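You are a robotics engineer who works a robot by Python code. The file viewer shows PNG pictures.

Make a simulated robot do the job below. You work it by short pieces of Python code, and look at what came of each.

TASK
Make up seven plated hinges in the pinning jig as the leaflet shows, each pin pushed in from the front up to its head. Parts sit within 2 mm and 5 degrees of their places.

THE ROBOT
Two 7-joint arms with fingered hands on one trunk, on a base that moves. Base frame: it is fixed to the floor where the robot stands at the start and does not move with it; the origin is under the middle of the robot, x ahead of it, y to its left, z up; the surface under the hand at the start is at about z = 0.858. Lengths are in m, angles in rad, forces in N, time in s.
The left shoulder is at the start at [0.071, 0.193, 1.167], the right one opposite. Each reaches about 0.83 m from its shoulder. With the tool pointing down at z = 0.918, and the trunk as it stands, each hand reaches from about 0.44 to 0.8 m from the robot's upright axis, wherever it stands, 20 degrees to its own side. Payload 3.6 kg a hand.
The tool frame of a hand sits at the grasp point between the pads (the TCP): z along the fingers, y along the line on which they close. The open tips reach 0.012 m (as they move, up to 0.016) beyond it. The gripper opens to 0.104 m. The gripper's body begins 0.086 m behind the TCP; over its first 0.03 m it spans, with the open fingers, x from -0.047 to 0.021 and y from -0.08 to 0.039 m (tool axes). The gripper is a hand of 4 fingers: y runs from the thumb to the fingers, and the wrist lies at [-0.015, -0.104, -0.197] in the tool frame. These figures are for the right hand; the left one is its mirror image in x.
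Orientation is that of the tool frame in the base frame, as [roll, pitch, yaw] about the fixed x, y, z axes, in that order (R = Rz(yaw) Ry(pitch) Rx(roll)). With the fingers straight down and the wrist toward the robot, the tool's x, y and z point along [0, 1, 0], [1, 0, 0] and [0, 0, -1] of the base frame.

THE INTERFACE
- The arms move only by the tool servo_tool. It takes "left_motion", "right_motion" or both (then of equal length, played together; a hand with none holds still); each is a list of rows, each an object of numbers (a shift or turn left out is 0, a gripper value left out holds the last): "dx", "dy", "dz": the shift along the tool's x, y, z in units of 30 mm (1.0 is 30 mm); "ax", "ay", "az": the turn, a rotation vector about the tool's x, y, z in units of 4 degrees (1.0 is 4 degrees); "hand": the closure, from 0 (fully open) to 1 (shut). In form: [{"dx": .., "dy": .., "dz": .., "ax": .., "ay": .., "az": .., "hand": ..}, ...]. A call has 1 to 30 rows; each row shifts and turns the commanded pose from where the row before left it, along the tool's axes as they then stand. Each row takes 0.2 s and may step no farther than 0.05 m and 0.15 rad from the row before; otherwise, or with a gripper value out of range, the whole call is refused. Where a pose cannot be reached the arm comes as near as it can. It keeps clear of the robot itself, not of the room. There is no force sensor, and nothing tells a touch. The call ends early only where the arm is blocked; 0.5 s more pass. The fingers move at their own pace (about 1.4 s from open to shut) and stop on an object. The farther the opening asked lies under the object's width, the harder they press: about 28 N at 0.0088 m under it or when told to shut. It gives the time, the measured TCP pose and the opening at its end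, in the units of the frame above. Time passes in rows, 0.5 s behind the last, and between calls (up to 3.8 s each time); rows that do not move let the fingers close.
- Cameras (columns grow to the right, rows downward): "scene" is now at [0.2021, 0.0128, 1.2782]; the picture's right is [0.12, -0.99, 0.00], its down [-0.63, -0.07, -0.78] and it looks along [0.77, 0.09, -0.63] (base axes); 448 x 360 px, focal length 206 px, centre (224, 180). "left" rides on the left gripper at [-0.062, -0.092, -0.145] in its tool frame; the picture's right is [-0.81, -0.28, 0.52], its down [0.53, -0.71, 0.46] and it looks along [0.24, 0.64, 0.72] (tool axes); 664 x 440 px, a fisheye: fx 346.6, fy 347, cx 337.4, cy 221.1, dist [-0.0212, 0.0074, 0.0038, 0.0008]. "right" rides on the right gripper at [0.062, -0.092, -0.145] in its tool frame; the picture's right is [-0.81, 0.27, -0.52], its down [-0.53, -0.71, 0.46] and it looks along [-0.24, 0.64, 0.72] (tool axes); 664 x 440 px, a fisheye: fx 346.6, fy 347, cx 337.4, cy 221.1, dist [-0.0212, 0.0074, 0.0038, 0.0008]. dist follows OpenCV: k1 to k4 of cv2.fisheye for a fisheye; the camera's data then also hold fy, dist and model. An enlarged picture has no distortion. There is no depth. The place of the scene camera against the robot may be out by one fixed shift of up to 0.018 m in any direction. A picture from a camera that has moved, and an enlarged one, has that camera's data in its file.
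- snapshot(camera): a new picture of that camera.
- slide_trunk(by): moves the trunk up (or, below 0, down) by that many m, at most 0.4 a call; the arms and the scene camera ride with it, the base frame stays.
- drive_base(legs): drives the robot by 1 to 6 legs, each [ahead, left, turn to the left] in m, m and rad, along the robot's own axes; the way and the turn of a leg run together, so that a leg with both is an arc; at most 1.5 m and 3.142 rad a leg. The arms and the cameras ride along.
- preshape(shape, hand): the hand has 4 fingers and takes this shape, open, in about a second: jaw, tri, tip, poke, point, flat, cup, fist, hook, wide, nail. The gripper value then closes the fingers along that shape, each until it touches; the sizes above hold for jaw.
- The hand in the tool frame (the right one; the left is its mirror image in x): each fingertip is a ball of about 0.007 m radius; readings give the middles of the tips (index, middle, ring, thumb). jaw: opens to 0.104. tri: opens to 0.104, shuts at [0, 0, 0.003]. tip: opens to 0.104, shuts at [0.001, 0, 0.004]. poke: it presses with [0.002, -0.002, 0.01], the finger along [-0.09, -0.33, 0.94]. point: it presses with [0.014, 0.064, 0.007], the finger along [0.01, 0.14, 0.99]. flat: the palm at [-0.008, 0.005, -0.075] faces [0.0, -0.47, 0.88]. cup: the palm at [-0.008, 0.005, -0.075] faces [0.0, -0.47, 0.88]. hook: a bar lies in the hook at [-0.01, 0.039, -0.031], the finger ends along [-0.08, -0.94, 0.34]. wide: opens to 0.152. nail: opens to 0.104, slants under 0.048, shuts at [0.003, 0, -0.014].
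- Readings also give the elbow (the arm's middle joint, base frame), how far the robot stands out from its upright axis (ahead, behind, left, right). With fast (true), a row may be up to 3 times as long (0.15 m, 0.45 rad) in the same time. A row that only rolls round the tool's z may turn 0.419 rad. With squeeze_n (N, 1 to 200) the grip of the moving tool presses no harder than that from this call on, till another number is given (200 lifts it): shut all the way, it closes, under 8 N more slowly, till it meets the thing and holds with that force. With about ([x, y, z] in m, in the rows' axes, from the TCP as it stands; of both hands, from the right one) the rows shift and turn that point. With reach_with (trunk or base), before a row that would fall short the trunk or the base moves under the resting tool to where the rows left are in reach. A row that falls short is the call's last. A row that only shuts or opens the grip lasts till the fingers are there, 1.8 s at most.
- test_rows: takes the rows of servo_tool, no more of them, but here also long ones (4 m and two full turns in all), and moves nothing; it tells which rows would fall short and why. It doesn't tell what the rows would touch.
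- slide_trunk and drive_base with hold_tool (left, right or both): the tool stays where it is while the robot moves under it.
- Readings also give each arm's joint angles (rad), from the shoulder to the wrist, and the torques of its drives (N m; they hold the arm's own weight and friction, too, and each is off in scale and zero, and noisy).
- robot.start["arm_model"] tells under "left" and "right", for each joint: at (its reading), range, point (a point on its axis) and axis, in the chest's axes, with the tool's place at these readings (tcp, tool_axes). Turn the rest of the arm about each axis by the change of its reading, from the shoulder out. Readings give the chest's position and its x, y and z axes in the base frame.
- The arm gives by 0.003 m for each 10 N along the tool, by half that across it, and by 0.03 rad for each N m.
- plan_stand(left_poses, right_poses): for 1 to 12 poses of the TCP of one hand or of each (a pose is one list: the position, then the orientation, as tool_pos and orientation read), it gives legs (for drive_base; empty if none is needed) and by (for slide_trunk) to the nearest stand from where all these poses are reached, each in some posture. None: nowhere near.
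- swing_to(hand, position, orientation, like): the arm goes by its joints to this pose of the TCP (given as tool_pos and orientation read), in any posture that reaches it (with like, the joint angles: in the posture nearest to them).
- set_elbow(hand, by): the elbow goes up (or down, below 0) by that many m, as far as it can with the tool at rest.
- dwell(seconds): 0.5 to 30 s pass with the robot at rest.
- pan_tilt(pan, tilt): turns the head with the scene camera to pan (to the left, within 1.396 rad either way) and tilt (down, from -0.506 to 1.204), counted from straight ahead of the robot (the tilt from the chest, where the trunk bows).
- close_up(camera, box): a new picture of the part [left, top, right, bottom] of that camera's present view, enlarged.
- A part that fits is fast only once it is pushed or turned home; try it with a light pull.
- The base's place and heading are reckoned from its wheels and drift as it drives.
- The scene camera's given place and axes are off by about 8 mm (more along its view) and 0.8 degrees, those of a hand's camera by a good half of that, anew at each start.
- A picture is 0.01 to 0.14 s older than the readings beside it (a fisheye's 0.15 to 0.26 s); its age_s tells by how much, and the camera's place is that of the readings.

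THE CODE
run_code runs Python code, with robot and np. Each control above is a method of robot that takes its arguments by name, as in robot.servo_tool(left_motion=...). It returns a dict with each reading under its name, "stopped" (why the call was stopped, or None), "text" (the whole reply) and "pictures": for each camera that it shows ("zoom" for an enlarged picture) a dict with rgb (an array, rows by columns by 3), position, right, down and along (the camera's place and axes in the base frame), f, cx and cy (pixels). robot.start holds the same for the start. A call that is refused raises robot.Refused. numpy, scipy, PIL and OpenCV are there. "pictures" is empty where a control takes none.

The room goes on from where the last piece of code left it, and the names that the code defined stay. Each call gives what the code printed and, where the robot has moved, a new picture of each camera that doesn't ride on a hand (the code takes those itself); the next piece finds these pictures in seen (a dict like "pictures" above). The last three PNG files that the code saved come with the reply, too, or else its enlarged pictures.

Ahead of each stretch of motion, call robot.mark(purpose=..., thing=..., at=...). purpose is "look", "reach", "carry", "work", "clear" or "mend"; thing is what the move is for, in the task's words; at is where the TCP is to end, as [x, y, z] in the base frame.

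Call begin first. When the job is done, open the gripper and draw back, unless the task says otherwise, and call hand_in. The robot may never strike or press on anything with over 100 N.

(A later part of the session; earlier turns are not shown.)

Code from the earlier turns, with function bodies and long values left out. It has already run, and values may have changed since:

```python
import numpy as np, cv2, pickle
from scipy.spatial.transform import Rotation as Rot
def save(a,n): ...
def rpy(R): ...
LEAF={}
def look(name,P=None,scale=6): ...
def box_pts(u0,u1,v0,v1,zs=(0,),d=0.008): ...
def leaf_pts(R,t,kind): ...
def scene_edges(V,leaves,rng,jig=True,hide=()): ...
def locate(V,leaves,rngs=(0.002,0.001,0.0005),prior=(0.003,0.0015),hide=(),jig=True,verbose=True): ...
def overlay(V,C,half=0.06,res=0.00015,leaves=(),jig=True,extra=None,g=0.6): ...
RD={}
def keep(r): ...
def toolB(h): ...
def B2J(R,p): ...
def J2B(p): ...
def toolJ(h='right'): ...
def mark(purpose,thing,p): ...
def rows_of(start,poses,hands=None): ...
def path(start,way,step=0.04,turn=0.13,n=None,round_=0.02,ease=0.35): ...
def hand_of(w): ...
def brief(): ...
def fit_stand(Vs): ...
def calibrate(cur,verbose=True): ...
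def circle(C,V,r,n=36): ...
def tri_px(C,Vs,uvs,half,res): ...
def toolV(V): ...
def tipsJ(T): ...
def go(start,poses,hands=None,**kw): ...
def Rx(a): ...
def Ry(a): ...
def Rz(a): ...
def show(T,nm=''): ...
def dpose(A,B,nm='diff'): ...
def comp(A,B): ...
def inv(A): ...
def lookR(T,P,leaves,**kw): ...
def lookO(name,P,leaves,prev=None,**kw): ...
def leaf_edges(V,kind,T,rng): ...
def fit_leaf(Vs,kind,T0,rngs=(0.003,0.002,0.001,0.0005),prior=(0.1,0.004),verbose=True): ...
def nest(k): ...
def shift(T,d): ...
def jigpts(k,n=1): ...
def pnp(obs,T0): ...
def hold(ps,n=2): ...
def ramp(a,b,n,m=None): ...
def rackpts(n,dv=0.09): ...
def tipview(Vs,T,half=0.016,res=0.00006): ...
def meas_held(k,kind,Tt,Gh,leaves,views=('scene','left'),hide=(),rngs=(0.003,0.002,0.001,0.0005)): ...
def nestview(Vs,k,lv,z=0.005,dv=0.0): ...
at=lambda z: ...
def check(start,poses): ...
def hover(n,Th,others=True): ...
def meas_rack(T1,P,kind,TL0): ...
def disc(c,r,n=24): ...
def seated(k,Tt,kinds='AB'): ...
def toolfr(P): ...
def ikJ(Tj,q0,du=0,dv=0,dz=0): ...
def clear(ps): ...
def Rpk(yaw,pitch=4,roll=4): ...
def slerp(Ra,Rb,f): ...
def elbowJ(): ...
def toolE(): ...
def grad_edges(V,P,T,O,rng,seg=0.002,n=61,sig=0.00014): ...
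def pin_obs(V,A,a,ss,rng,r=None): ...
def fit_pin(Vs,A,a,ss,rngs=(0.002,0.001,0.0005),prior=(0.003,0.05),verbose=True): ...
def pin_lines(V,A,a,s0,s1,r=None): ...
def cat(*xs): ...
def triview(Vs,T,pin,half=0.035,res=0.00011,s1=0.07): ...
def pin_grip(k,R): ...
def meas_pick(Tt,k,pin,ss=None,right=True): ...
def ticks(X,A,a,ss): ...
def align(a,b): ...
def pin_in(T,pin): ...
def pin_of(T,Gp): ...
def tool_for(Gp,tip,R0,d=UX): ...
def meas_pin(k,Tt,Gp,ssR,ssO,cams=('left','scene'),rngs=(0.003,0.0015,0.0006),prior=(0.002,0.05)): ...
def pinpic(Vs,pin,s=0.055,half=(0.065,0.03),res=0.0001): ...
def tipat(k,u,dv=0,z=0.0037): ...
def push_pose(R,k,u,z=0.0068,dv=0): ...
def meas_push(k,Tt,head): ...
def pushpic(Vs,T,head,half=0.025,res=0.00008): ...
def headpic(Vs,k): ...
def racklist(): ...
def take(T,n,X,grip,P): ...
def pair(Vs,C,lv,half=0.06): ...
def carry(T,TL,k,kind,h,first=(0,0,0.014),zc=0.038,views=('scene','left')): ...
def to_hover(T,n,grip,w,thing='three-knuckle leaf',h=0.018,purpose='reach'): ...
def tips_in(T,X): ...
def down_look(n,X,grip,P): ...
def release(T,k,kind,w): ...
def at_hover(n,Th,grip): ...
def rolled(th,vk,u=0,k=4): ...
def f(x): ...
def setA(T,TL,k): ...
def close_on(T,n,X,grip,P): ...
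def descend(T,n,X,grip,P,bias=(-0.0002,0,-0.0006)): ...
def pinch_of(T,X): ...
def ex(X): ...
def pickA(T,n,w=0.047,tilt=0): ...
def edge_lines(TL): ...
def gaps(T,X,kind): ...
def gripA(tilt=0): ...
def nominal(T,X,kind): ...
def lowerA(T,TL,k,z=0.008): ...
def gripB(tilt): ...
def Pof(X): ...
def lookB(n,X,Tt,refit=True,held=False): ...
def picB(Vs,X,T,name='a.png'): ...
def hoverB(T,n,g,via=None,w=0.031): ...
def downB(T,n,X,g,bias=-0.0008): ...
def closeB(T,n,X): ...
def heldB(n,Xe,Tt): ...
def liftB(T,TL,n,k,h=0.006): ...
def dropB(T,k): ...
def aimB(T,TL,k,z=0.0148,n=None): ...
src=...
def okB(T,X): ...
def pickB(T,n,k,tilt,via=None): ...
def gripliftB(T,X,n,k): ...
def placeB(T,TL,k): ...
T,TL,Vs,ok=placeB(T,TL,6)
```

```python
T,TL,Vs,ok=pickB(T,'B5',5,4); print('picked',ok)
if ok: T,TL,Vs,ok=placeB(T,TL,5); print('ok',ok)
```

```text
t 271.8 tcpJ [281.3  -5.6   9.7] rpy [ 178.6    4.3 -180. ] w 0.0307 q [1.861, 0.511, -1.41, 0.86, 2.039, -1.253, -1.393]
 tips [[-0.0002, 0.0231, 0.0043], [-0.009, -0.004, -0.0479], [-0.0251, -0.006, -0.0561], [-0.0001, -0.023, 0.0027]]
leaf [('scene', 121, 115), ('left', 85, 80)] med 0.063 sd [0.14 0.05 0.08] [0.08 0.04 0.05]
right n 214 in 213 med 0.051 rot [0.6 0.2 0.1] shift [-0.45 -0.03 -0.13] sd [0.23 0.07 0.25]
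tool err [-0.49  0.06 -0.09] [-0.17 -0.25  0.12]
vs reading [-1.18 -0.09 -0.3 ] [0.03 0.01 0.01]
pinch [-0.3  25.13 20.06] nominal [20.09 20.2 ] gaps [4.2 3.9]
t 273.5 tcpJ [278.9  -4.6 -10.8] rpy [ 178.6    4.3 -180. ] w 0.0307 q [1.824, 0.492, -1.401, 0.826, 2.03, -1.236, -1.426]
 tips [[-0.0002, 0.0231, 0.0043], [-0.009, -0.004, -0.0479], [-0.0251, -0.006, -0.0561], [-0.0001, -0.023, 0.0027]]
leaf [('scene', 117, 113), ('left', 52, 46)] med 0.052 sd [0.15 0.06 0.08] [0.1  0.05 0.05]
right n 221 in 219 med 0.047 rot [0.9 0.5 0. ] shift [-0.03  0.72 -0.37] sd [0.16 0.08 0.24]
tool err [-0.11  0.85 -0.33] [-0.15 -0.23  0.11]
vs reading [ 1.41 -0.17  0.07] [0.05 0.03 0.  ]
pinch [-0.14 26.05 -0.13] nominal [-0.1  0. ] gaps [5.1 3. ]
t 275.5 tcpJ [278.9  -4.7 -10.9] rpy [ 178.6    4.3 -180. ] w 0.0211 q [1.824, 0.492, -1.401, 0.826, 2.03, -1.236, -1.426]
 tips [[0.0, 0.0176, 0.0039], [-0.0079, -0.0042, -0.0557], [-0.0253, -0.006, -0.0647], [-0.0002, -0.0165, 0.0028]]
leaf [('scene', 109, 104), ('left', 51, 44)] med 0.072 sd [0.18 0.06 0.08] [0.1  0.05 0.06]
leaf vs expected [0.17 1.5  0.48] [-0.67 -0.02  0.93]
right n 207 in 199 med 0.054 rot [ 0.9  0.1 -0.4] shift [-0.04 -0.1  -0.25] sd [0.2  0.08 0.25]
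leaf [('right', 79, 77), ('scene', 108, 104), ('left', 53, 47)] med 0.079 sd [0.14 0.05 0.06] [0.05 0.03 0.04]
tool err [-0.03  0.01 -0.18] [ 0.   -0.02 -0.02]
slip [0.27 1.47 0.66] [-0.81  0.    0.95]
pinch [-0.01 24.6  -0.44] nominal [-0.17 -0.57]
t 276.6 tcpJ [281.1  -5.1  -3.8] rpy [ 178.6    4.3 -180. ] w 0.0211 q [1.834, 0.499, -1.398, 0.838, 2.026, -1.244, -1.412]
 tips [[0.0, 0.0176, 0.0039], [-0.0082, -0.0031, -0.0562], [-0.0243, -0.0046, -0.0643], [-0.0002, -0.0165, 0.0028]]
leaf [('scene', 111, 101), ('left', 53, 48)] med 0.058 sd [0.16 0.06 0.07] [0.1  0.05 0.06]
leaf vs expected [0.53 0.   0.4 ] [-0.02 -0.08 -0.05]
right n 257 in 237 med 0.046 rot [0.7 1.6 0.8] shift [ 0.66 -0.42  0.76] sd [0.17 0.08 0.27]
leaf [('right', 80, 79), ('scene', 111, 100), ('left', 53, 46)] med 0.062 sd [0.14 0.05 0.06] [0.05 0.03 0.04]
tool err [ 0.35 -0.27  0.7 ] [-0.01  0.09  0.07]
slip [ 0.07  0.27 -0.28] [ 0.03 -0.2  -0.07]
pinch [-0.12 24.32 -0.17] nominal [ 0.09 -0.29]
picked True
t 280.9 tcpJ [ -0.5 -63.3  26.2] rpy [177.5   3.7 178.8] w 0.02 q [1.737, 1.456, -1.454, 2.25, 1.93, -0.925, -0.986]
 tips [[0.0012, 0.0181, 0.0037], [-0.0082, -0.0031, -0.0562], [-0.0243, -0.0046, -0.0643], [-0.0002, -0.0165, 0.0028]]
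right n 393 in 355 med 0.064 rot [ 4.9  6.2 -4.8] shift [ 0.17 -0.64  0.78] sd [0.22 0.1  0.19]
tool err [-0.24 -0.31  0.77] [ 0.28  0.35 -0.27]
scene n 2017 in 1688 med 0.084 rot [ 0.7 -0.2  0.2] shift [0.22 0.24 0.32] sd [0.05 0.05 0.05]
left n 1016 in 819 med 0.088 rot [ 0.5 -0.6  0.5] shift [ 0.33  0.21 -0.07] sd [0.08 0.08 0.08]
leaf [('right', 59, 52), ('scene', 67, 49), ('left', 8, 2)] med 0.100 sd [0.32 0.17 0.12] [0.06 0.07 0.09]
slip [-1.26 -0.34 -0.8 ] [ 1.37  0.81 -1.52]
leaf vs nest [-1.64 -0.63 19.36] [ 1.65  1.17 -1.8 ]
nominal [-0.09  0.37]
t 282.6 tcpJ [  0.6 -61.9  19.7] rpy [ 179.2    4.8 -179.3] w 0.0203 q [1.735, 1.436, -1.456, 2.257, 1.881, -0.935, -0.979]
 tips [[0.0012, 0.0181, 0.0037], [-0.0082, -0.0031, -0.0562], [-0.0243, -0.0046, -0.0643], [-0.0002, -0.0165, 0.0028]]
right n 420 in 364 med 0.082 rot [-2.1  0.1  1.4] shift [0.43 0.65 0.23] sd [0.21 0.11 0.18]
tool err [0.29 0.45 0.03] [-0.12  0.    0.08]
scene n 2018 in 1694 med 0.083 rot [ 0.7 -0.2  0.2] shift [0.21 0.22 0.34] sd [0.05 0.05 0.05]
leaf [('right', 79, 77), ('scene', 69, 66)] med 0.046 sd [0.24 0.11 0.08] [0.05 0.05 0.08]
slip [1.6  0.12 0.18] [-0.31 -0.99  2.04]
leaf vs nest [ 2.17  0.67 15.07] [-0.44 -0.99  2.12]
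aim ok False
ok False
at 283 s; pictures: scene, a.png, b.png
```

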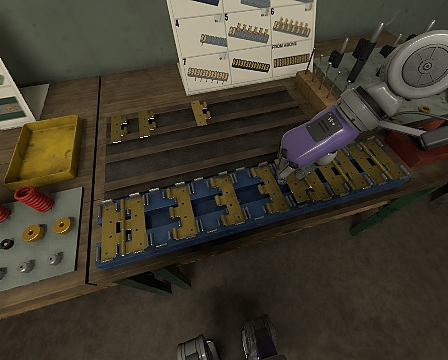

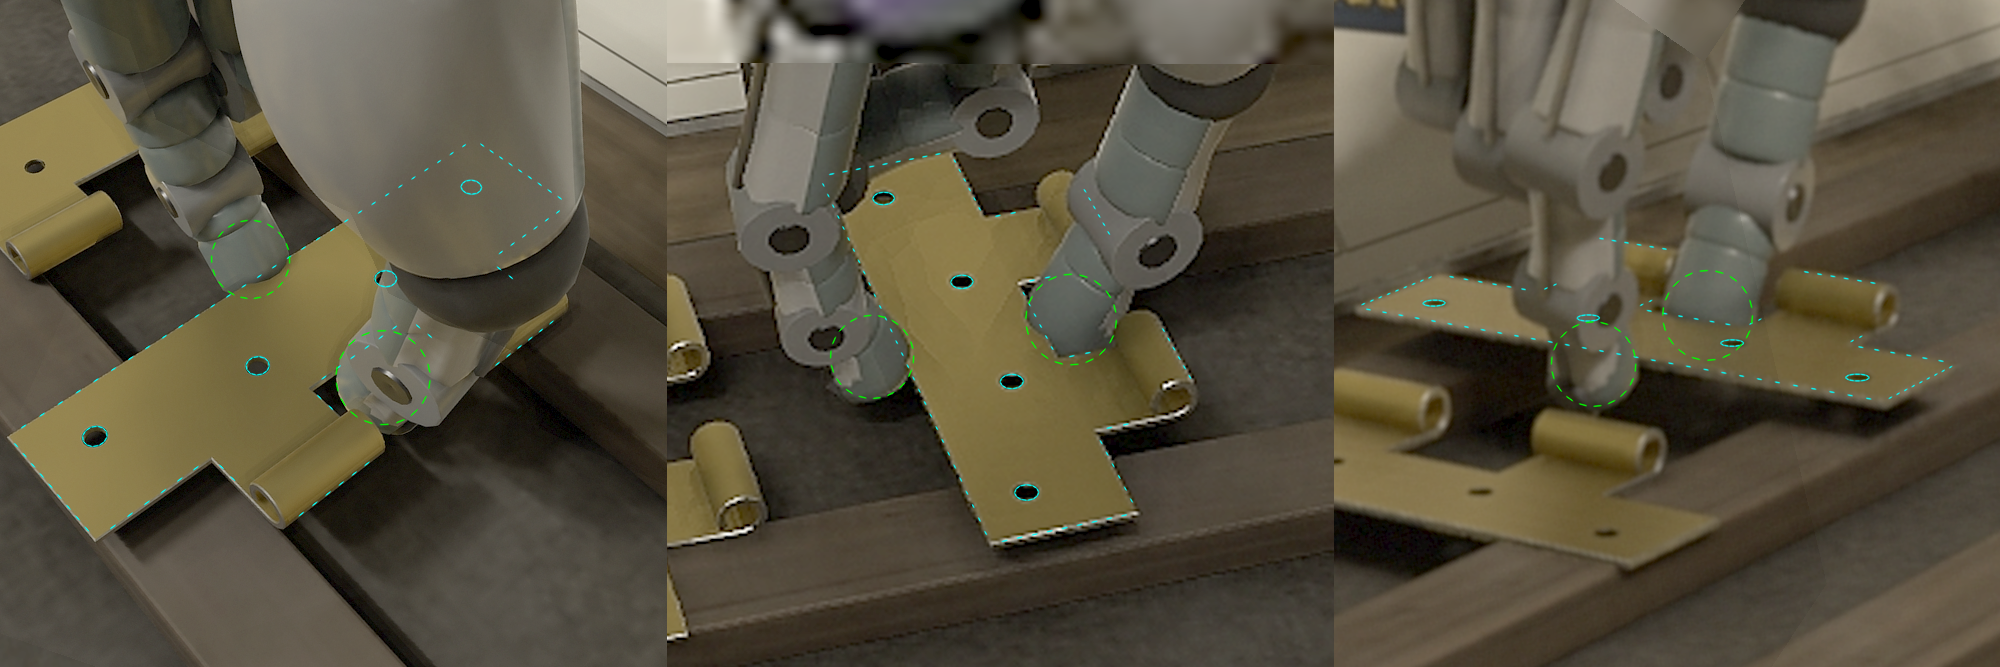

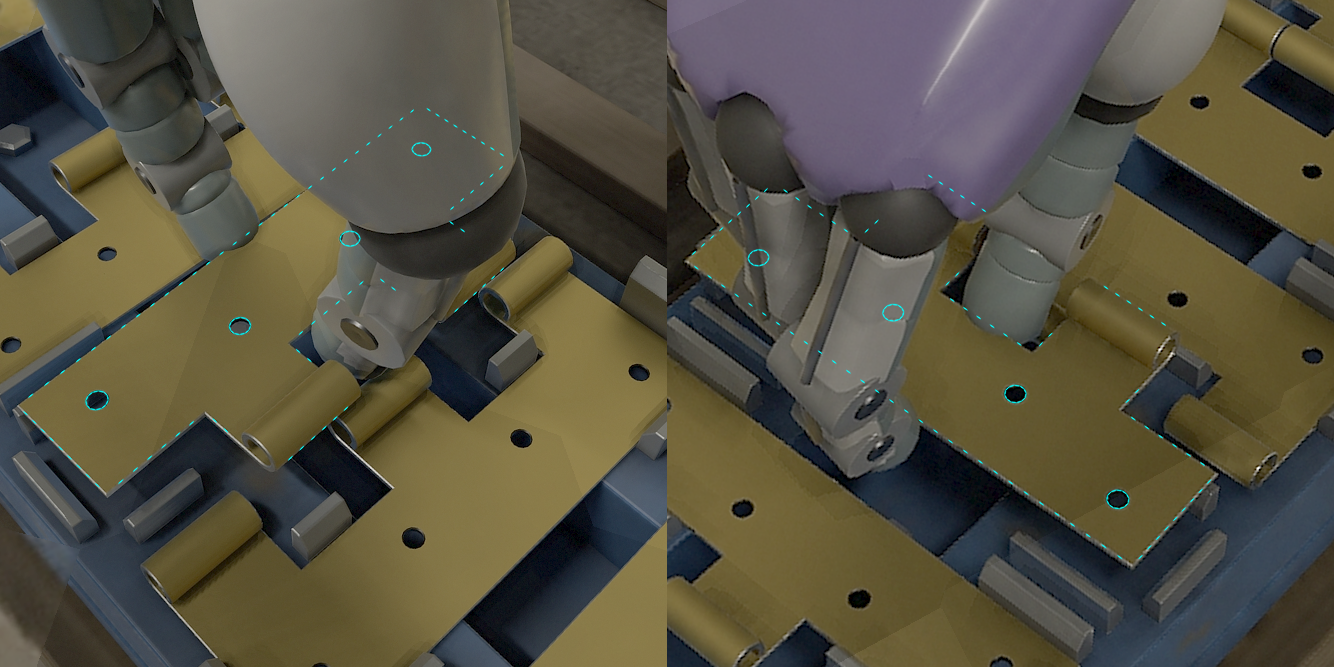

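```python
src='''
def placeB(T,TL,k):
    G0=comp(inv(T),TL)
    T,TL,Vs=carry(T,TL,k,'B',0.0195,first=(0,0,0.01),zc=0.04); print('nominal',nominal(T,TL,'B'))
    save(nestview(Vs,k,[('B',TL)],z=0.012,dv=0.012)[:,:2000],'b.png')
    if np.abs(TL[1]-nest(k)[1]-[0,0,0.0195]).max()>0.003: return T,TL,Vs,False
    X0=comp(T,G0)
    if abs(np.degrees(Rot.from_matrix(TL[0]@X0[0].T).as_rotvec())[2])>0.7: print('swinging: aim by the grip at lift-off'); TL=shift(X0,[0,0,-0.0002])
    T,TL,Vs,ok=aimB(T,TL,k,n=3)
    if ok: T,Vs,ok=dropB(T,k)
    return T,TL,Vs,ok
'''
open('/workdir/runs/start0/lib42.py','w').write(src); exec(src)
T,TL,Vs,ok=aimB(T,TL,5)
if ok: T,Vs,ok=dropB(T,5)
```

```text
t 284.3 tcpJ [ -0.8 -63.2  19.8] rpy [178.5   4.4 178.6] w 0.021 q [1.726, 1.45, -1.456, 2.262, 1.883, -0.915, -0.958]
 tips [[0.0012, 0.0181, 0.0037], [-0.0082, -0.0031, -0.0562], [-0.0243, -0.0046, -0.0643], [-0.0002, -0.0165, 0.0028]]
right n 392 in 349 med 0.077 rot [ 4.  -5.9  0.5] shift [-1.22 -0.9  -1.04] sd [0.22 0.11 0.2 ]
tool err [-0.43 -0.31 -0.23] [ 0.23 -0.34  0.03]
scene n 2018 in 1684 med 0.084 rot [ 0.8 -0.2  0.3] shift [0.18 0.18 0.34] sd [0.05 0.05 0.05]
leaf [('right', 79, 74), ('scene', 64, 54)] med 0.065 sd [0.24 0.14 0.08] [0.05 0.05 0.09]
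slip [-0.7  -0.01  0.44] [-0.52  1.04 -0.7 ]
leaf vs nest [-0.86 -0.2  14.91] [-0.29  0.69 -0.68]
aim ok False
at 284 s; pictures: scene, b.png
```

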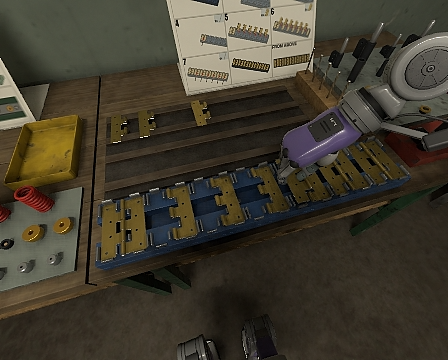

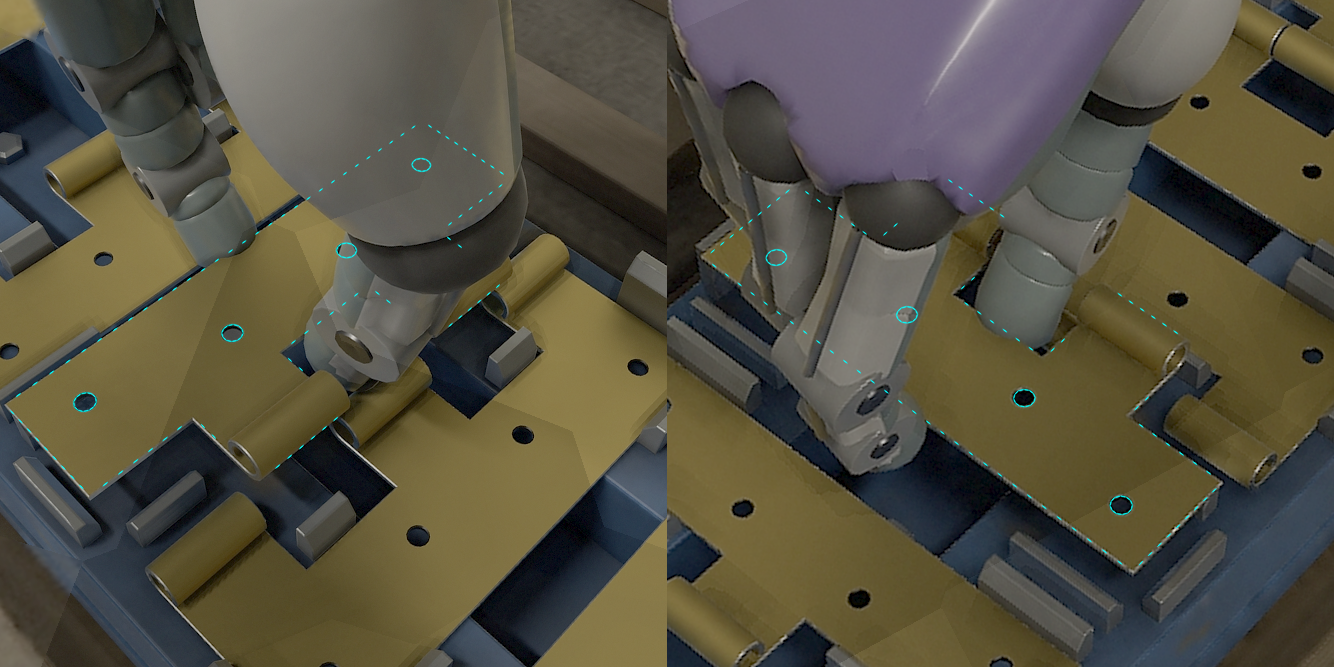

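```python
Gh=comp(inv(T),TL); c=T[1]; Tt=(Rz(0.4)@T[0],T[1]+[0.00105,0.0002,0])
go(T,[(slerp(T[0],Tt[0],0.5),(T[1]+Tt[1])/2)]+[Tt]*6); brief()
T,TL,Vs=meas_held(5,'B',Tt,Gh,list(LEAF),views=('scene',))
d=(TL[1]-nest(5)[1])*1000; a=np.degrees(Rot.from_matrix(TL[0]).as_rotvec())
ok=-0.55<d[0]<1.3 and abs(d[1])+abs(a[2])*0.75<1.4 and abs(a[2])<1.2
if ok: T,Vs,ok=dropB(T,5)
else: save(nestview(Vs,5,[('B',TL)],z=0.012,dv=0.012)[:,:2000],'b.png')
```

```text
t 285.8 tcpJ [ -0.3 -63.7  20.9] rpy [178.5   4.3 179.1] w 0.0201 q [1.728, 1.445, -1.452, 2.255, 1.89, -0.923, -0.967]
 tips [[0.0012, 0.0181, 0.0037], [-0.0082, -0.0031, -0.0562], [-0.0243, -0.0046, -0.0643], [0.0022, -0.0174, 0.0021]]
right n 396 in 350 med 0.080 rot [ 0.8 -1.5  1.2] shift [ 0.34 -0.39  0.2 ] sd [0.23 0.11 0.19]
tool err [ 0.44 -0.19  0.38] [ 0.04 -0.08  0.07]
scene n 2020 in 1694 med 0.086 rot [ 0.7 -0.2  0.2] shift [0.2  0.21 0.33] sd [0.05 0.05 0.05]
leaf [('right', 76, 74), ('scene', 70, 62)] med 0.039 sd [0.24 0.11 0.08] [0.05 0.05 0.08]
slip [-0.89 -0.27 -1.19] [ 1.96 -0.41 -1.28]
leaf vs nest [-0.06 -0.46 14.09] [ 1.72  0.21 -1.48]
at 286 s; pictures: scene, b.png
```

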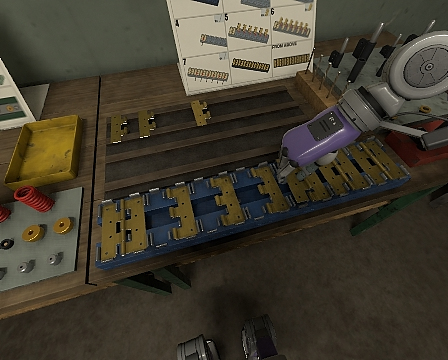

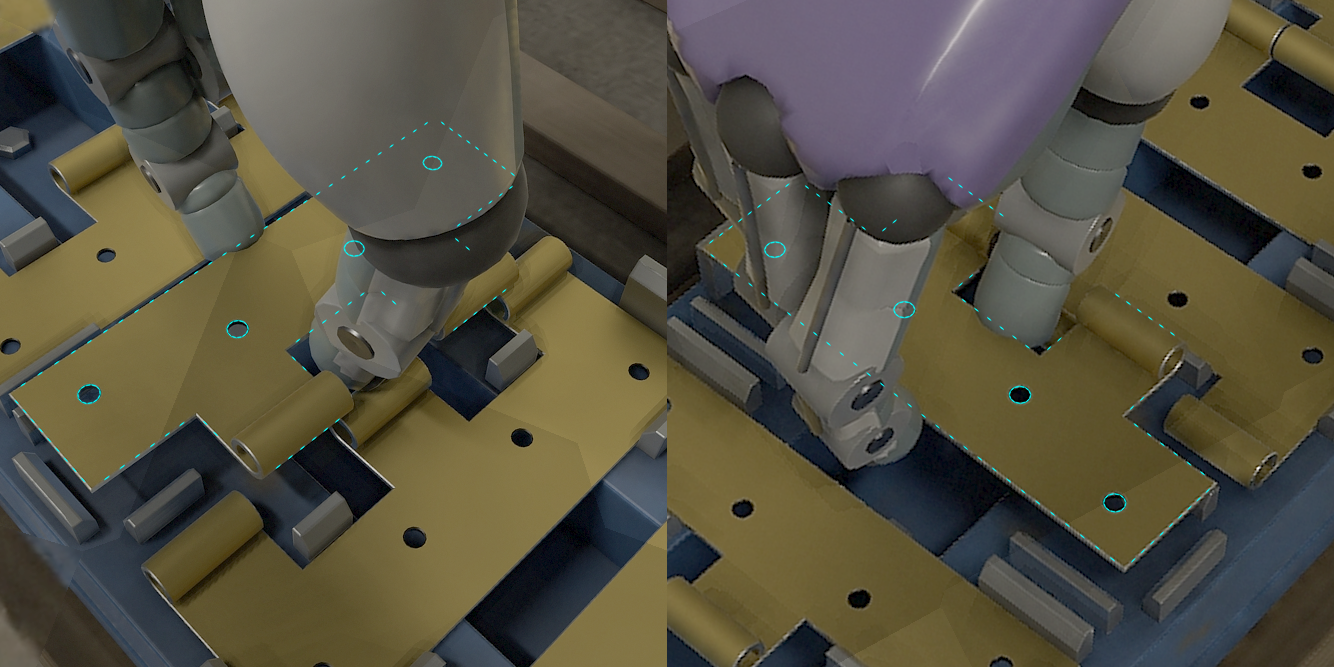

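```python
T,Vs,ok=dropB(T,5)
```

```text
t 287.3 tcpJ [  0.2 -61.   21.6] rpy [178.5   4.3 179.1] w 0.0262 q [1.728, 1.443, -1.452, 2.255, 1.89, -0.923, -0.965]
 tips [[-0.0005, 0.02, 0.0038], [-0.0082, -0.0031, -0.0562], [-0.0243, -0.0046, -0.0643], [0.0015, -0.02, 0.0035]]
scene n 1963 in 1638 med 0.085 rot [ 0.9 -0.1  0.4] shift [0.2  0.13 0.38] sd [0.05 0.05 0.05]
left n 988 in 804 med 0.084 rot [ 0.6 -1.1  0.5] shift [ 0.27 -0.01 -0.24] sd [0.08 0.08 0.09]
right n 304 in 270 med 0.070 rot [0.1 0.9 0.3] shift [0.18 0.76 0.71] sd [0.29 0.13 0.21]
leaf [('right', 121, 111), ('scene', 61, 54), ('left', 13, 11)] med 0.074 sd [0.21 0.08 0.07] [0.05 0.03 0.07]
A in nest [-0.22 -0.06 -0.17] [0.06 0.15 0.03]
leaf [('right', 79, 75), ('scene', 76, 73), ('left', 38, 27)] med 0.074 sd [0.18 0.1  0.08] [0.05 0.03 0.05]
B in nest [ 0.36 -0.3  -0.04] [-0.52  0.07  0.  ]
seated True
at 287 s; pictures: scene, a.png
```

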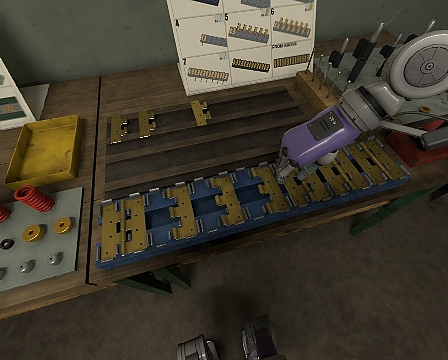

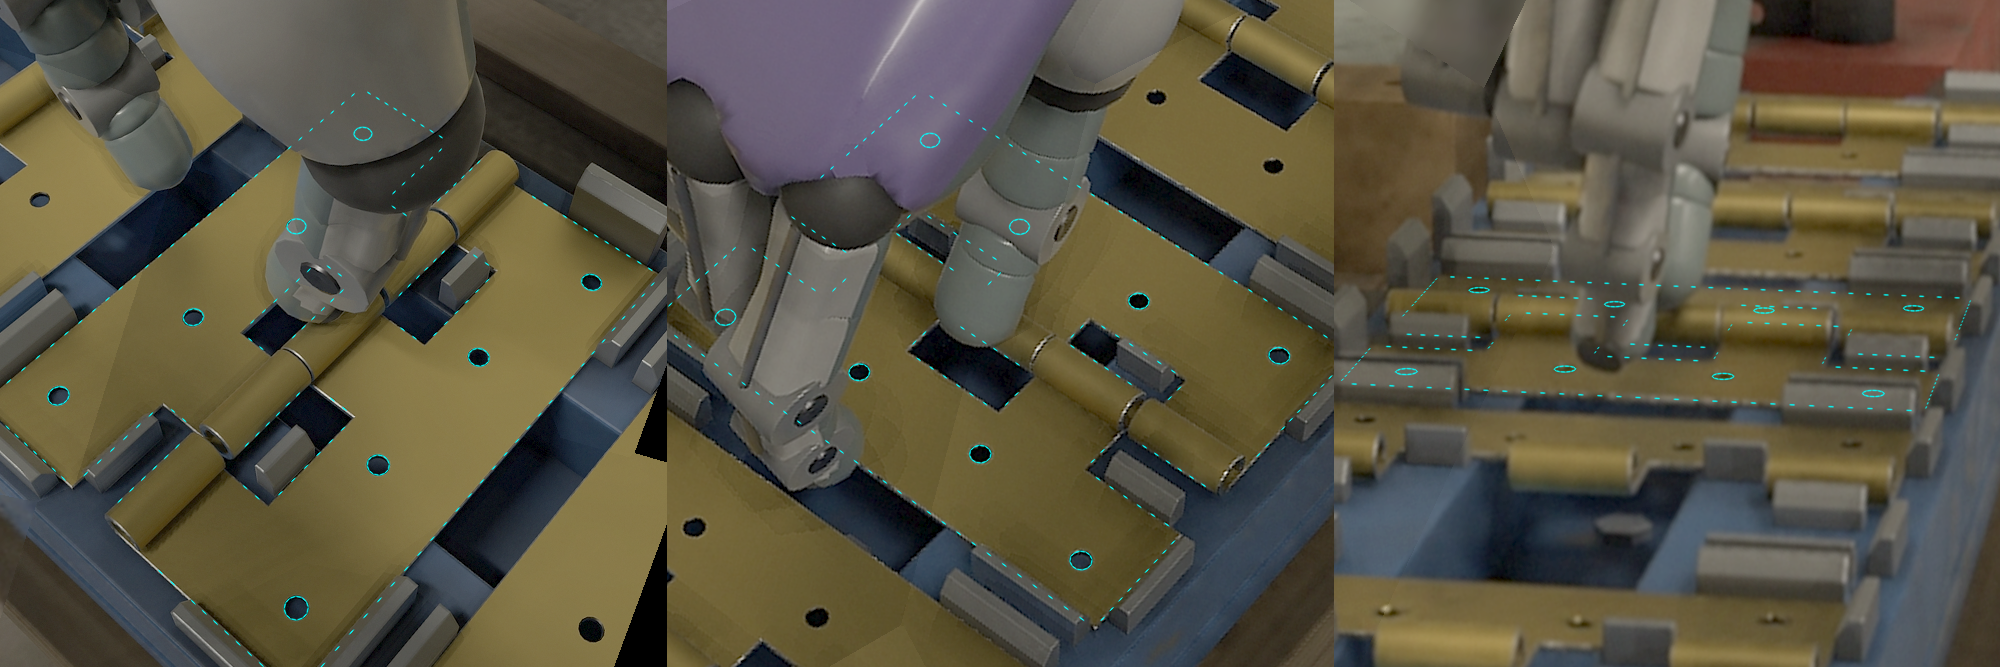

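```python
src='''
def placeB(T,TL,k):
    G0=comp(inv(T),TL)
    T,TL,Vs=carry(T,TL,k,'B',0.020,first=(0,0,0.01),zc=0.04); print('nominal',nominal(T,TL,'B'))
    save(nestview(Vs,k,[('B',TL)],z=0.012,dv=0.012)[:,:2000],'b.png')
    if np.abs(TL[1]-nest(k)[1]-[0,0,0.02]).max()>0.003: return T,TL,Vs,False
    X0=comp(T,G0)
    if abs(np.degrees(Rot.from_matrix(TL[0]@X0[0].T).as_rotvec())[2])>0.7: print('swinging: aim by the grip at lift-off'); TL=shift(X0,[0,0,-0.0002])
    T,TL,Vs,ok=aimB(T,TL,k,z=0.0157-nominal(T,TL,'B')[1]/1000,n=3)
    if ok: T,Vs,ok=dropB(T,k)
    return T,TL,Vs,ok
'''
open('/workdir/runs/start0/lib43.py','w').write(src); exec(src)
T,TL,Vs,ok=pickB(T,'B4',4,4); print('picked',ok)
if ok: T,TL,Vs,ok=placeB(T,TL,4); print('ok',ok)
```

```text
t 290.9 tcpJ [280.5  65.7   7.8] rpy [178.5   3.8 179.9] w 0.0329 q [1.845, 0.393, -1.382, 0.881, 1.957, -1.197, -1.258]
 tips [[0.0007, 0.0223, 0.005], [-0.0094, -0.0044, -0.0478], [-0.0243, -0.0076, -0.0559], [0.0, -0.0228, 0.0036]]
leaf [('scene', 128, 123), ('left', 97, 94)] med 0.053 sd [0.13 0.05 0.06] [0.08 0.04 0.04]
right n 230 in 221 med 0.084 rot [ 1.5 -0.3  0.1] shift [-1.13 -0.27 -2.87] sd [0.23 0.08 0.29]
tool err [-1.1  -0.04 -2.71] [-0.06  0.18 -0.01]
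vs reading [-1.08  0.62 -1.  ] [ 0.09 -0.02  0.01]
pinch [-0.92 24.96 17.44] nominal [17.5  17.54] gaps [3.2 3.8]
t 292.6 tcpJ [280.6  65.3 -10.2] rpy [178.5   3.9 179.9] w 0.0329 q [1.817, 0.377, -1.375, 0.845, 1.95, -1.185, -1.292]
 tips [[0.0007, 0.0223, 0.005], [-0.0094, -0.0044, -0.0478], [-0.0243, -0.0076, -0.0559], [0.0, -0.0228, 0.0036]]
leaf [('scene', 116, 113), ('left', 79, 75)] med 0.061 sd [0.14 0.05 0.07] [0.08 0.04 0.04]
right n 253 in 239 med 0.075 rot [1.4 0.  0.6] shift [ 0.53 -0.6   0.46] sd [0.17 0.08 0.27]
tool err [ 0.47 -0.35  0.59] [-0.07  0.14  0.02]
vs reading [0.2 0.9 0.4] [0.08 0.   0.04]
pinch [ 0.38 24.86  0.79] nominal [0.85 0.89] gaps [3.1 3.9]
picked False
at 293 s; pictures: scene, a.png
```

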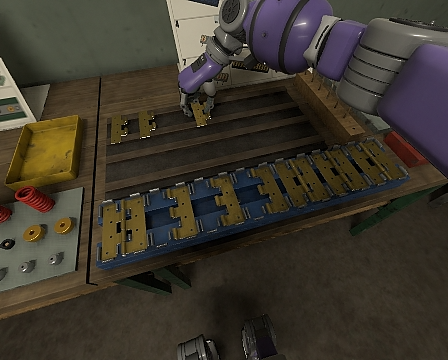

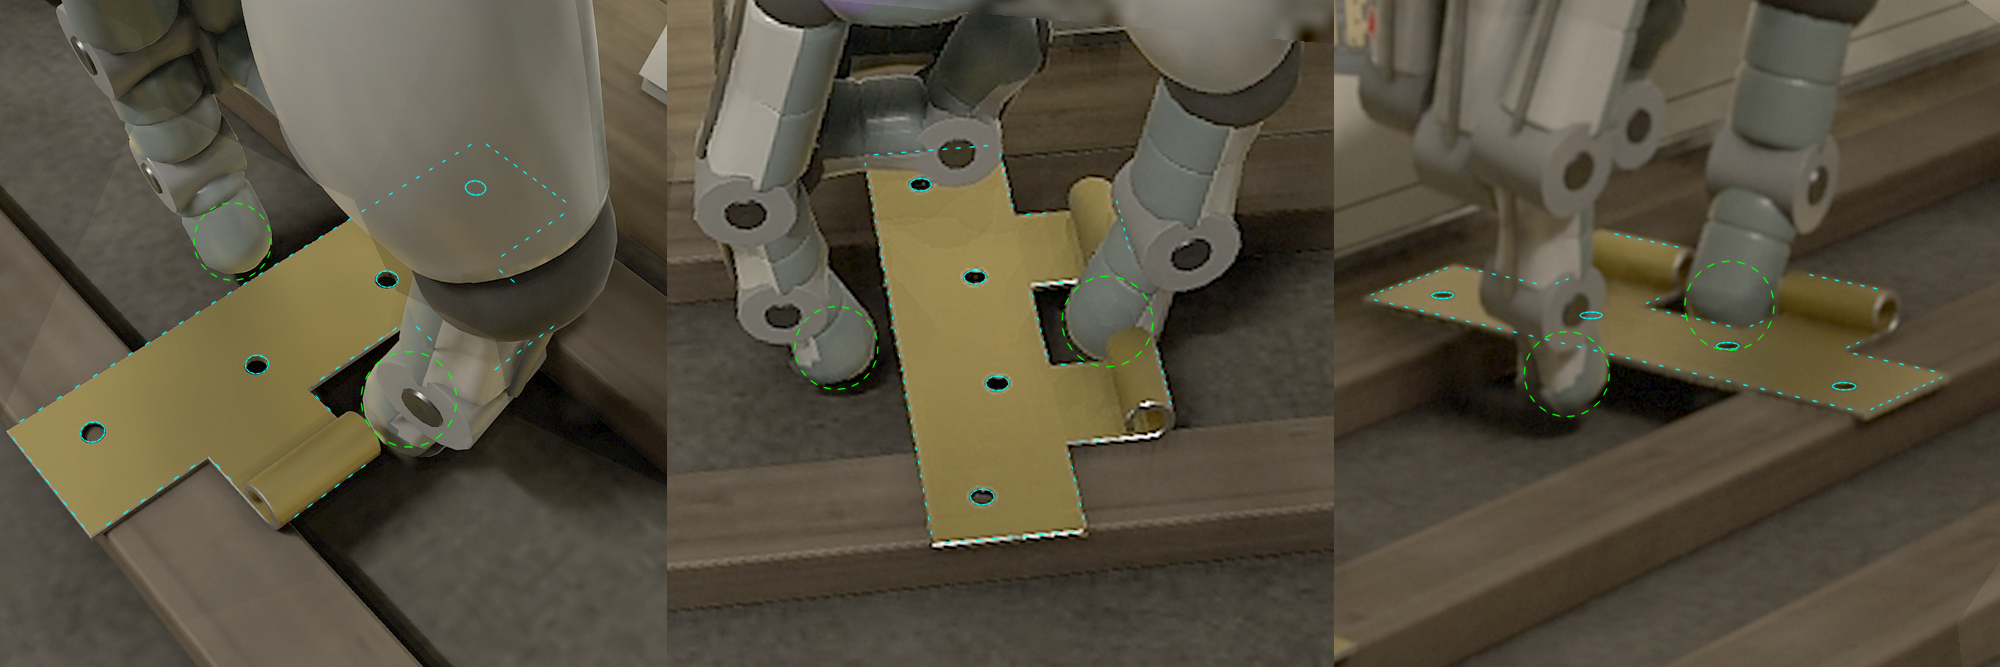

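```python
X=TL; T1=shift(T,[-0.00045,0.0006,-0.0007]); go(T,[T1]*4); brief()
T,X,Vs=lookB('B4',X,T1,refit=False); picB(Vs,X,T); TL=X; ok=okB(T,X)
if ok: T,TL,Vs,ok=gripliftB(T,X,'B4',4)
print('picked',ok)
if ok: T,TL,Vs,ok=placeB(T,TL,4); print('ok',ok)
```

```text
t 293.5 tcpJ [280.1  68.  -11.4] rpy [178.5   3.9 179.9] w 0.0329 q [1.815, 0.377, -1.375, 0.85, 1.946, -1.182, -1.288]
 tips [[0.0007, 0.0223, 0.005], [-0.0094, -0.0044, -0.0478], [-0.0243, -0.0076, -0.0559], [0.0, -0.0228, 0.0036]]
right n 252 in 234 med 0.076 rot [1.4 0.1 0.3] shift [-0.16  0.3  -0.32] sd [0.17 0.08 0.26]
tool err [-0.2   0.51 -0.2 ] [-0.    0.   -0.02]
vs reading [ 0.06 -0.65  0.71] [0.08 0.01 0.02]
pinch [-0.27 25.97 -0.11] nominal [-0.05 -0.01] gaps [4.2 2.8]
t 295.4 tcpJ [280.1  68.  -11.5] rpy [178.5   3.9 179.9] w 0.0219 q [1.815, 0.377, -1.375, 0.85, 1.948, -1.182, -1.288]
 tips [[0.0004, 0.0172, 0.0045], [-0.0089, -0.003, -0.0563], [-0.0249, -0.0057, -0.0631], [0.0005, -0.018, 0.0032]]
leaf [('scene', 111, 106), ('left', 69, 65)] med 0.060 sd [0.15 0.05 0.07] [0.09 0.04 0.05]
leaf vs expected [0.56 0.49 0.22] [-0.28  0.09  0.59]
right n 247 in 234 med 0.077 rot [2.4 0.9 0.3] shift [ 0.18 -0.12 -0.53] sd [0.17 0.08 0.28]
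leaf [('right', 79, 71), ('scene', 111, 106), ('left', 68, 62)] med 0.057 sd [0.13 0.05 0.05] [0.05 0.03 0.03]
tool err [ 0.04  0.24 -0.37] [ 0.06  0.04 -0.  ]
slip [0.55 0.23 0.63] [-0.42  0.03  0.61]
pinch [-0.54 25.75 -0.55] nominal [-0.37 -0.59]
t 296.5 tcpJ [279.8  66.5  -4.4] rpy [178.5   3.9 179.9] w 0.0219 q [1.836, 0.38, -1.408, 0.853, 1.977, -1.175, -1.288]
 tips [[0.0004, 0.0172, 0.0045], [-0.0082, -0.0025, -0.0572], [-0.0247, -0.0055, -0.0644], [0.0005, -0.018, 0.0032]]
leaf [('scene', 116, 107), ('left', 77, 73)] med 0.061 sd [0.14 0.05 0.06] [0.08 0.04 0.04]
leaf vs expected [ 0.43 -0.29 -0.6 ] [ 0.03  0.07 -0.06]
right n 263 in 245 med 0.071 rot [1.8 0.8 1.2] shift [ 0.56 -0.82 -0.49] sd [0.17 0.07 0.28]
leaf [('right', 79, 72), ('scene', 117, 106), ('left', 76, 72)] med 0.055 sd [0.12 0.04 0.05] [0.05 0.03 0.03]
tool err [ 0.34 -0.48 -0.38] [-0.04 -0.01  0.05]
slip [ 0.06  0.19 -0.23] [ 0.04  0.06 -0.09]
pinch [-0.64 25.55 -0.34] nominal [-0.17 -0.36]
picked True
t 300.8 tcpJ [-0.9 23.5 25.4] rpy [178.4   4.3 179.2] w 0.0219 q [1.777, 1.203, -1.503, 2.342, 1.628, -0.866, -0.553]
 tips [[0.0004, 0.0172, 0.0045], [-0.0082, -0.0025, -0.0572], [-0.0247, -0.0055, -0.0644], [0.0005, -0.018, 0.0032]]
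right n 400 in 360 med 0.078 rot [-3.  -3.8 -2.4] shift [-1.12 -0.21  0.45] sd [0.24 0.11 0.21]
tool err [-0.36 -0.81  0.47] [-0.17 -0.22 -0.14]
scene n 1894 in 1560 med 0.084 rot [ 0.9 -0.   0.4] shift [0.26 0.15 0.45] sd [0.07 0.06 0.06]
left n 855 in 670 med 0.092 rot [ 0.2 -1.1  0.5] shift [ 0.23  0.08 -0.37] sd [0.09 0.08 0.09]
leaf [('right', 65, 63), ('scene', 77, 68), ('left', 30, 26)] med 0.069 sd [0.27 0.08 0.09] [0.05 0.05 0.06]
slip [ 0.27  0.18 -0.53] [ 0.44 -0.06  0.07]
leaf vs nest [-0.14 -0.64 20.02] [ 0.26 -0.28 -0.07]
nominal [0.04 0.12]
t 302.3 tcpJ [ 0.5 26.5 20.6] rpy [178.4   4.3 179.2] w 0.0219 q [1.766, 1.196, -1.508, 2.335, 1.614, -0.857, -0.553]
 tips [[0.0004, 0.0172, 0.0045], [-0.0082, -0.0025, -0.0572], [-0.0247, -0.0055, -0.0644], [0.0005, -0.018, 0.0032]]
right n 410 in 365 med 0.085 rot [ 5.1 -5.7 -1.5] shift [-0.64 -0.23 -1.22] sd [0.23 0.11 0.21]
tool err [ 0.3   0.37 -0.33] [ 0.29 -0.33 -0.09]
scene n 1877 in 1546 med 0.085 rot [ 0.9 -0.   0.4] shift [0.26 0.12 0.45] sd [0.07 0.06 0.06]
leaf [('right', 77, 77), ('scene', 79, 73)] med 0.059 sd [0.25 0.16 0.09] [0.05 0.05 0.09]
slip [-0.12  0.03  0.02] [-0.13  0.08 -0.05]
leaf vs nest [ 0.47  0.51 15.15] [ 0.16 -0.25 -0.13]
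aim ok True
t 303.6 tcpJ [ 0.6 26.6 21. ] rpy [178.4   4.3 179.2] w 0.0291 q [1.766, 1.196, -1.508, 2.337, 1.614, -0.857, -0.553]
 tips [[-0.0004, 0.0208, 0.0042], [-0.0096, -0.0035, -0.0514], [-0.0249, -0.0068, -0.058], [0.0006, -0.0209, 0.0024]]
scene n 1791 in 1464 med 0.085 rot [0.9 0.  0.4] shift [0.2  0.09 0.49] sd [0.07 0.07 0.06]
left n 862 in 687 med 0.088 rot [ 0.2 -1.3  0.5] shift [ 0.21  0.07 -0.36] sd [0.09 0.08 0.09]
right n 291 in 264 med 0.059 rot [0.2 0.9 0.3] shift [0.16 0.14 0.2 ] sd [0.31 0.14 0.24]
leaf [('right', 129, 108), ('scene', 73, 66), ('left', 17, 14)] med 0.099 sd [0.25 0.09 0.07] [0.05 0.03 0.08]
A in nest [ 0.01 -0.08 -0.28] [-0.16  0.27  0.03]
leaf [('right', 81, 68), ('scene', 85, 74), ('left', 43, 38)] med 0.079 sd [0.17 0.1  0.08] [0.05 0.03 0.05]
B in nest [-0.04  0.02  0.  ] [-0.63  0.   -0.13]
seated True
ok True
at 304 s; pictures: scene, b.png, a.png
```

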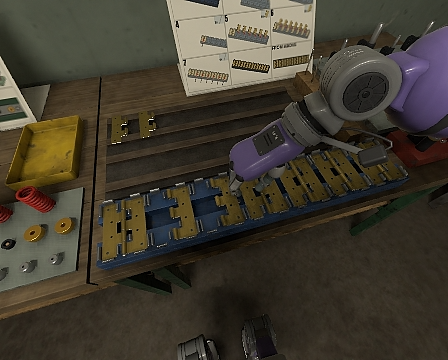

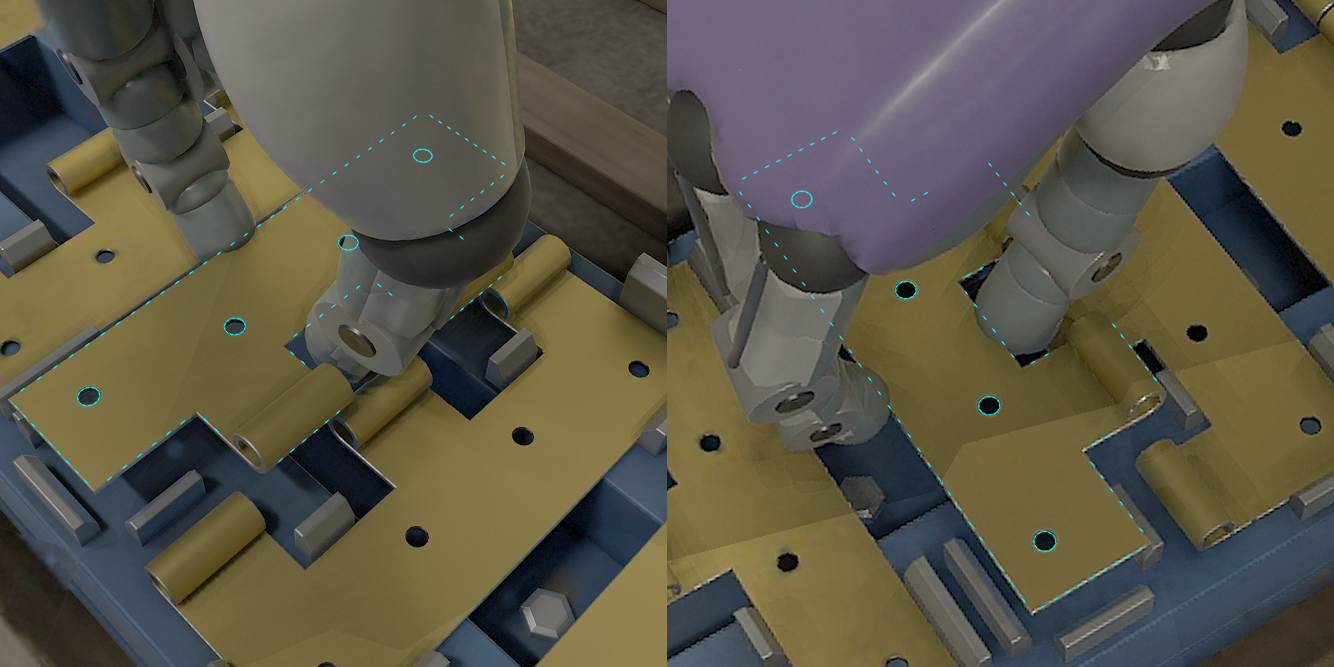

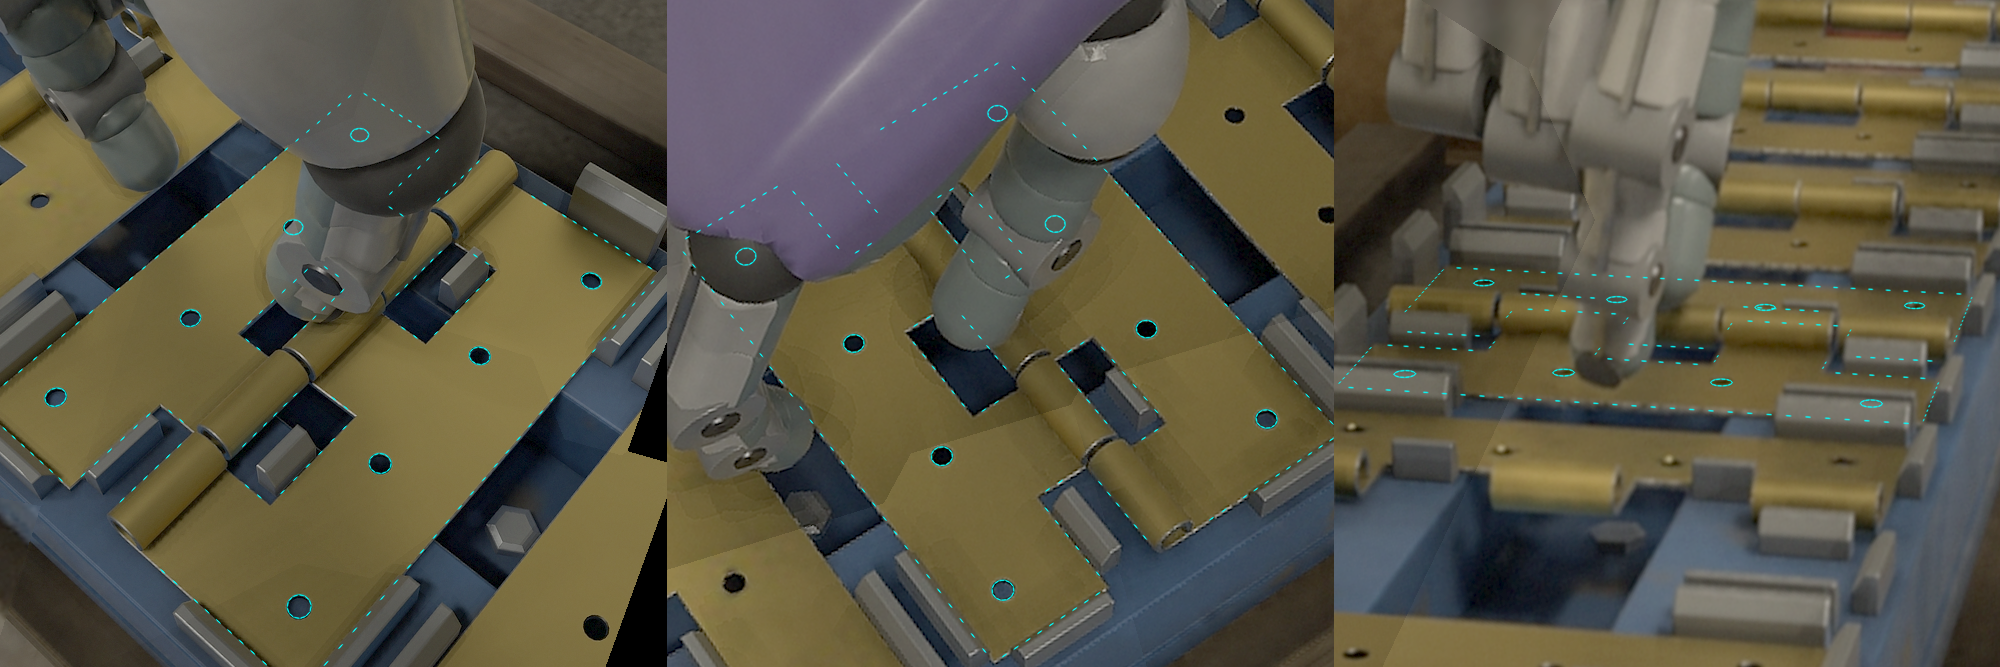

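```python
T,TL,Vs,ok=pickB(T,'B2',3,8); print('picked',ok)
if ok: T,TL,Vs,ok=placeB(T,TL,3); print('ok',ok)
```

```text
t 307.4 tcpJ [279.4 210.8   6.2] rpy [ 178.5    7.5 -179.8] w 0.0289 q [1.85, 0.098, -1.401, 0.792, 1.827, -1.042, -1.094]
 tips [[0.0001, 0.0219, 0.004], [-0.0096, -0.0037, -0.0478], [-0.0261, -0.0066, -0.0551], [-0.0003, -0.0231, 0.0024]]
leaf [('scene', 116, 105), ('left', 110, 100)] med 0.067 sd [0.14 0.05 0.06] [0.07 0.03 0.04]
right n 165 in 162 med 0.029 rot [ 0.8  0.7 -1. ] shift [-1.34  0.68 -2.59] sd [0.29 0.18 0.35]
tool err [-1.35  0.71 -2.57] [-0.11  0.57  0.28]
vs reading [-0.61  0.62  0.72] [ 0.05  0.04 -0.06]
pinch [-1.5  25.59 17.57] nominal [17.62 17.69] gaps [3.4 3.5]
t 309.1 tcpJ [281.9 212.1 -12.4] rpy [ 178.6    7.9 -179.8] w 0.0289 q [1.82, 0.082, -1.398, 0.757, 1.815, -1.023, -1.129]
 tips [[0.0001, 0.0219, 0.004], [-0.0096, -0.0037, -0.0478], [-0.0261, -0.0066, -0.0551], [-0.0003, -0.0231, 0.0024]]
leaf [('scene', 114, 100), ('left', 88, 78)] med 0.064 sd [0.16 0.06 0.07] [0.08 0.03 0.04]
right n 159 in 157 med 0.044 rot [ 0.4  0.9 -0.2] shift [0.35 0.75 0.09] sd [0.28 0.16 0.33]
tool err [0.26 0.78 0.05] [-0.19  0.12  0.27]
vs reading [-1.38 -0.28  1.95] [ 0.02  0.05 -0.01]
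pinch [ 0.18 25.98  0.25] nominal [0.27 0.39] gaps [3.8 3.1]
t 311.2 tcpJ [281.9 211.9 -12.3] rpy [ 178.6    7.9 -179.8] w 0.012 q [1.82, 0.082, -1.398, 0.757, 1.815, -1.023, -1.129]
 tips [[0.0014, 0.0092, 0.0025], [-0.0088, -0.0026, -0.057], [-0.0248, -0.0052, -0.0644], [0.001, -0.0081, 0.0007]]
leaf [('scene', 11, 10), ('left', 5, 4)] med 0.089 sd [1.07 0.26 0.4 ] [0.76 0.18 0.45]
leaf vs expected [ 1.88 -0.44 -2.83] [2.89 3.71 2.62]
right n 72 in 70 med 0.035 rot [-0.2 -0.  -0. ] shift [ 0.28  0.39 -0.27] sd [0.43 0.47 0.59]
leaf [('right', 4, 2), ('scene', 12, 8), ('left', 4, 4)] med 0.115 sd [0.62 0.21 0.35] [0.32 0.16 0.22]
tool err [ 0.28  0.35 -0.29] [-0.03 -0.05  0.01]
slip [ 2.44 -0.7  -2.74] [2.11 3.36 2.31]
pinch [-1.31 26.84  1.9 ] nominal [1.31 2.7 ]
picked False
at 311 s; pictures: scene, a.png
```

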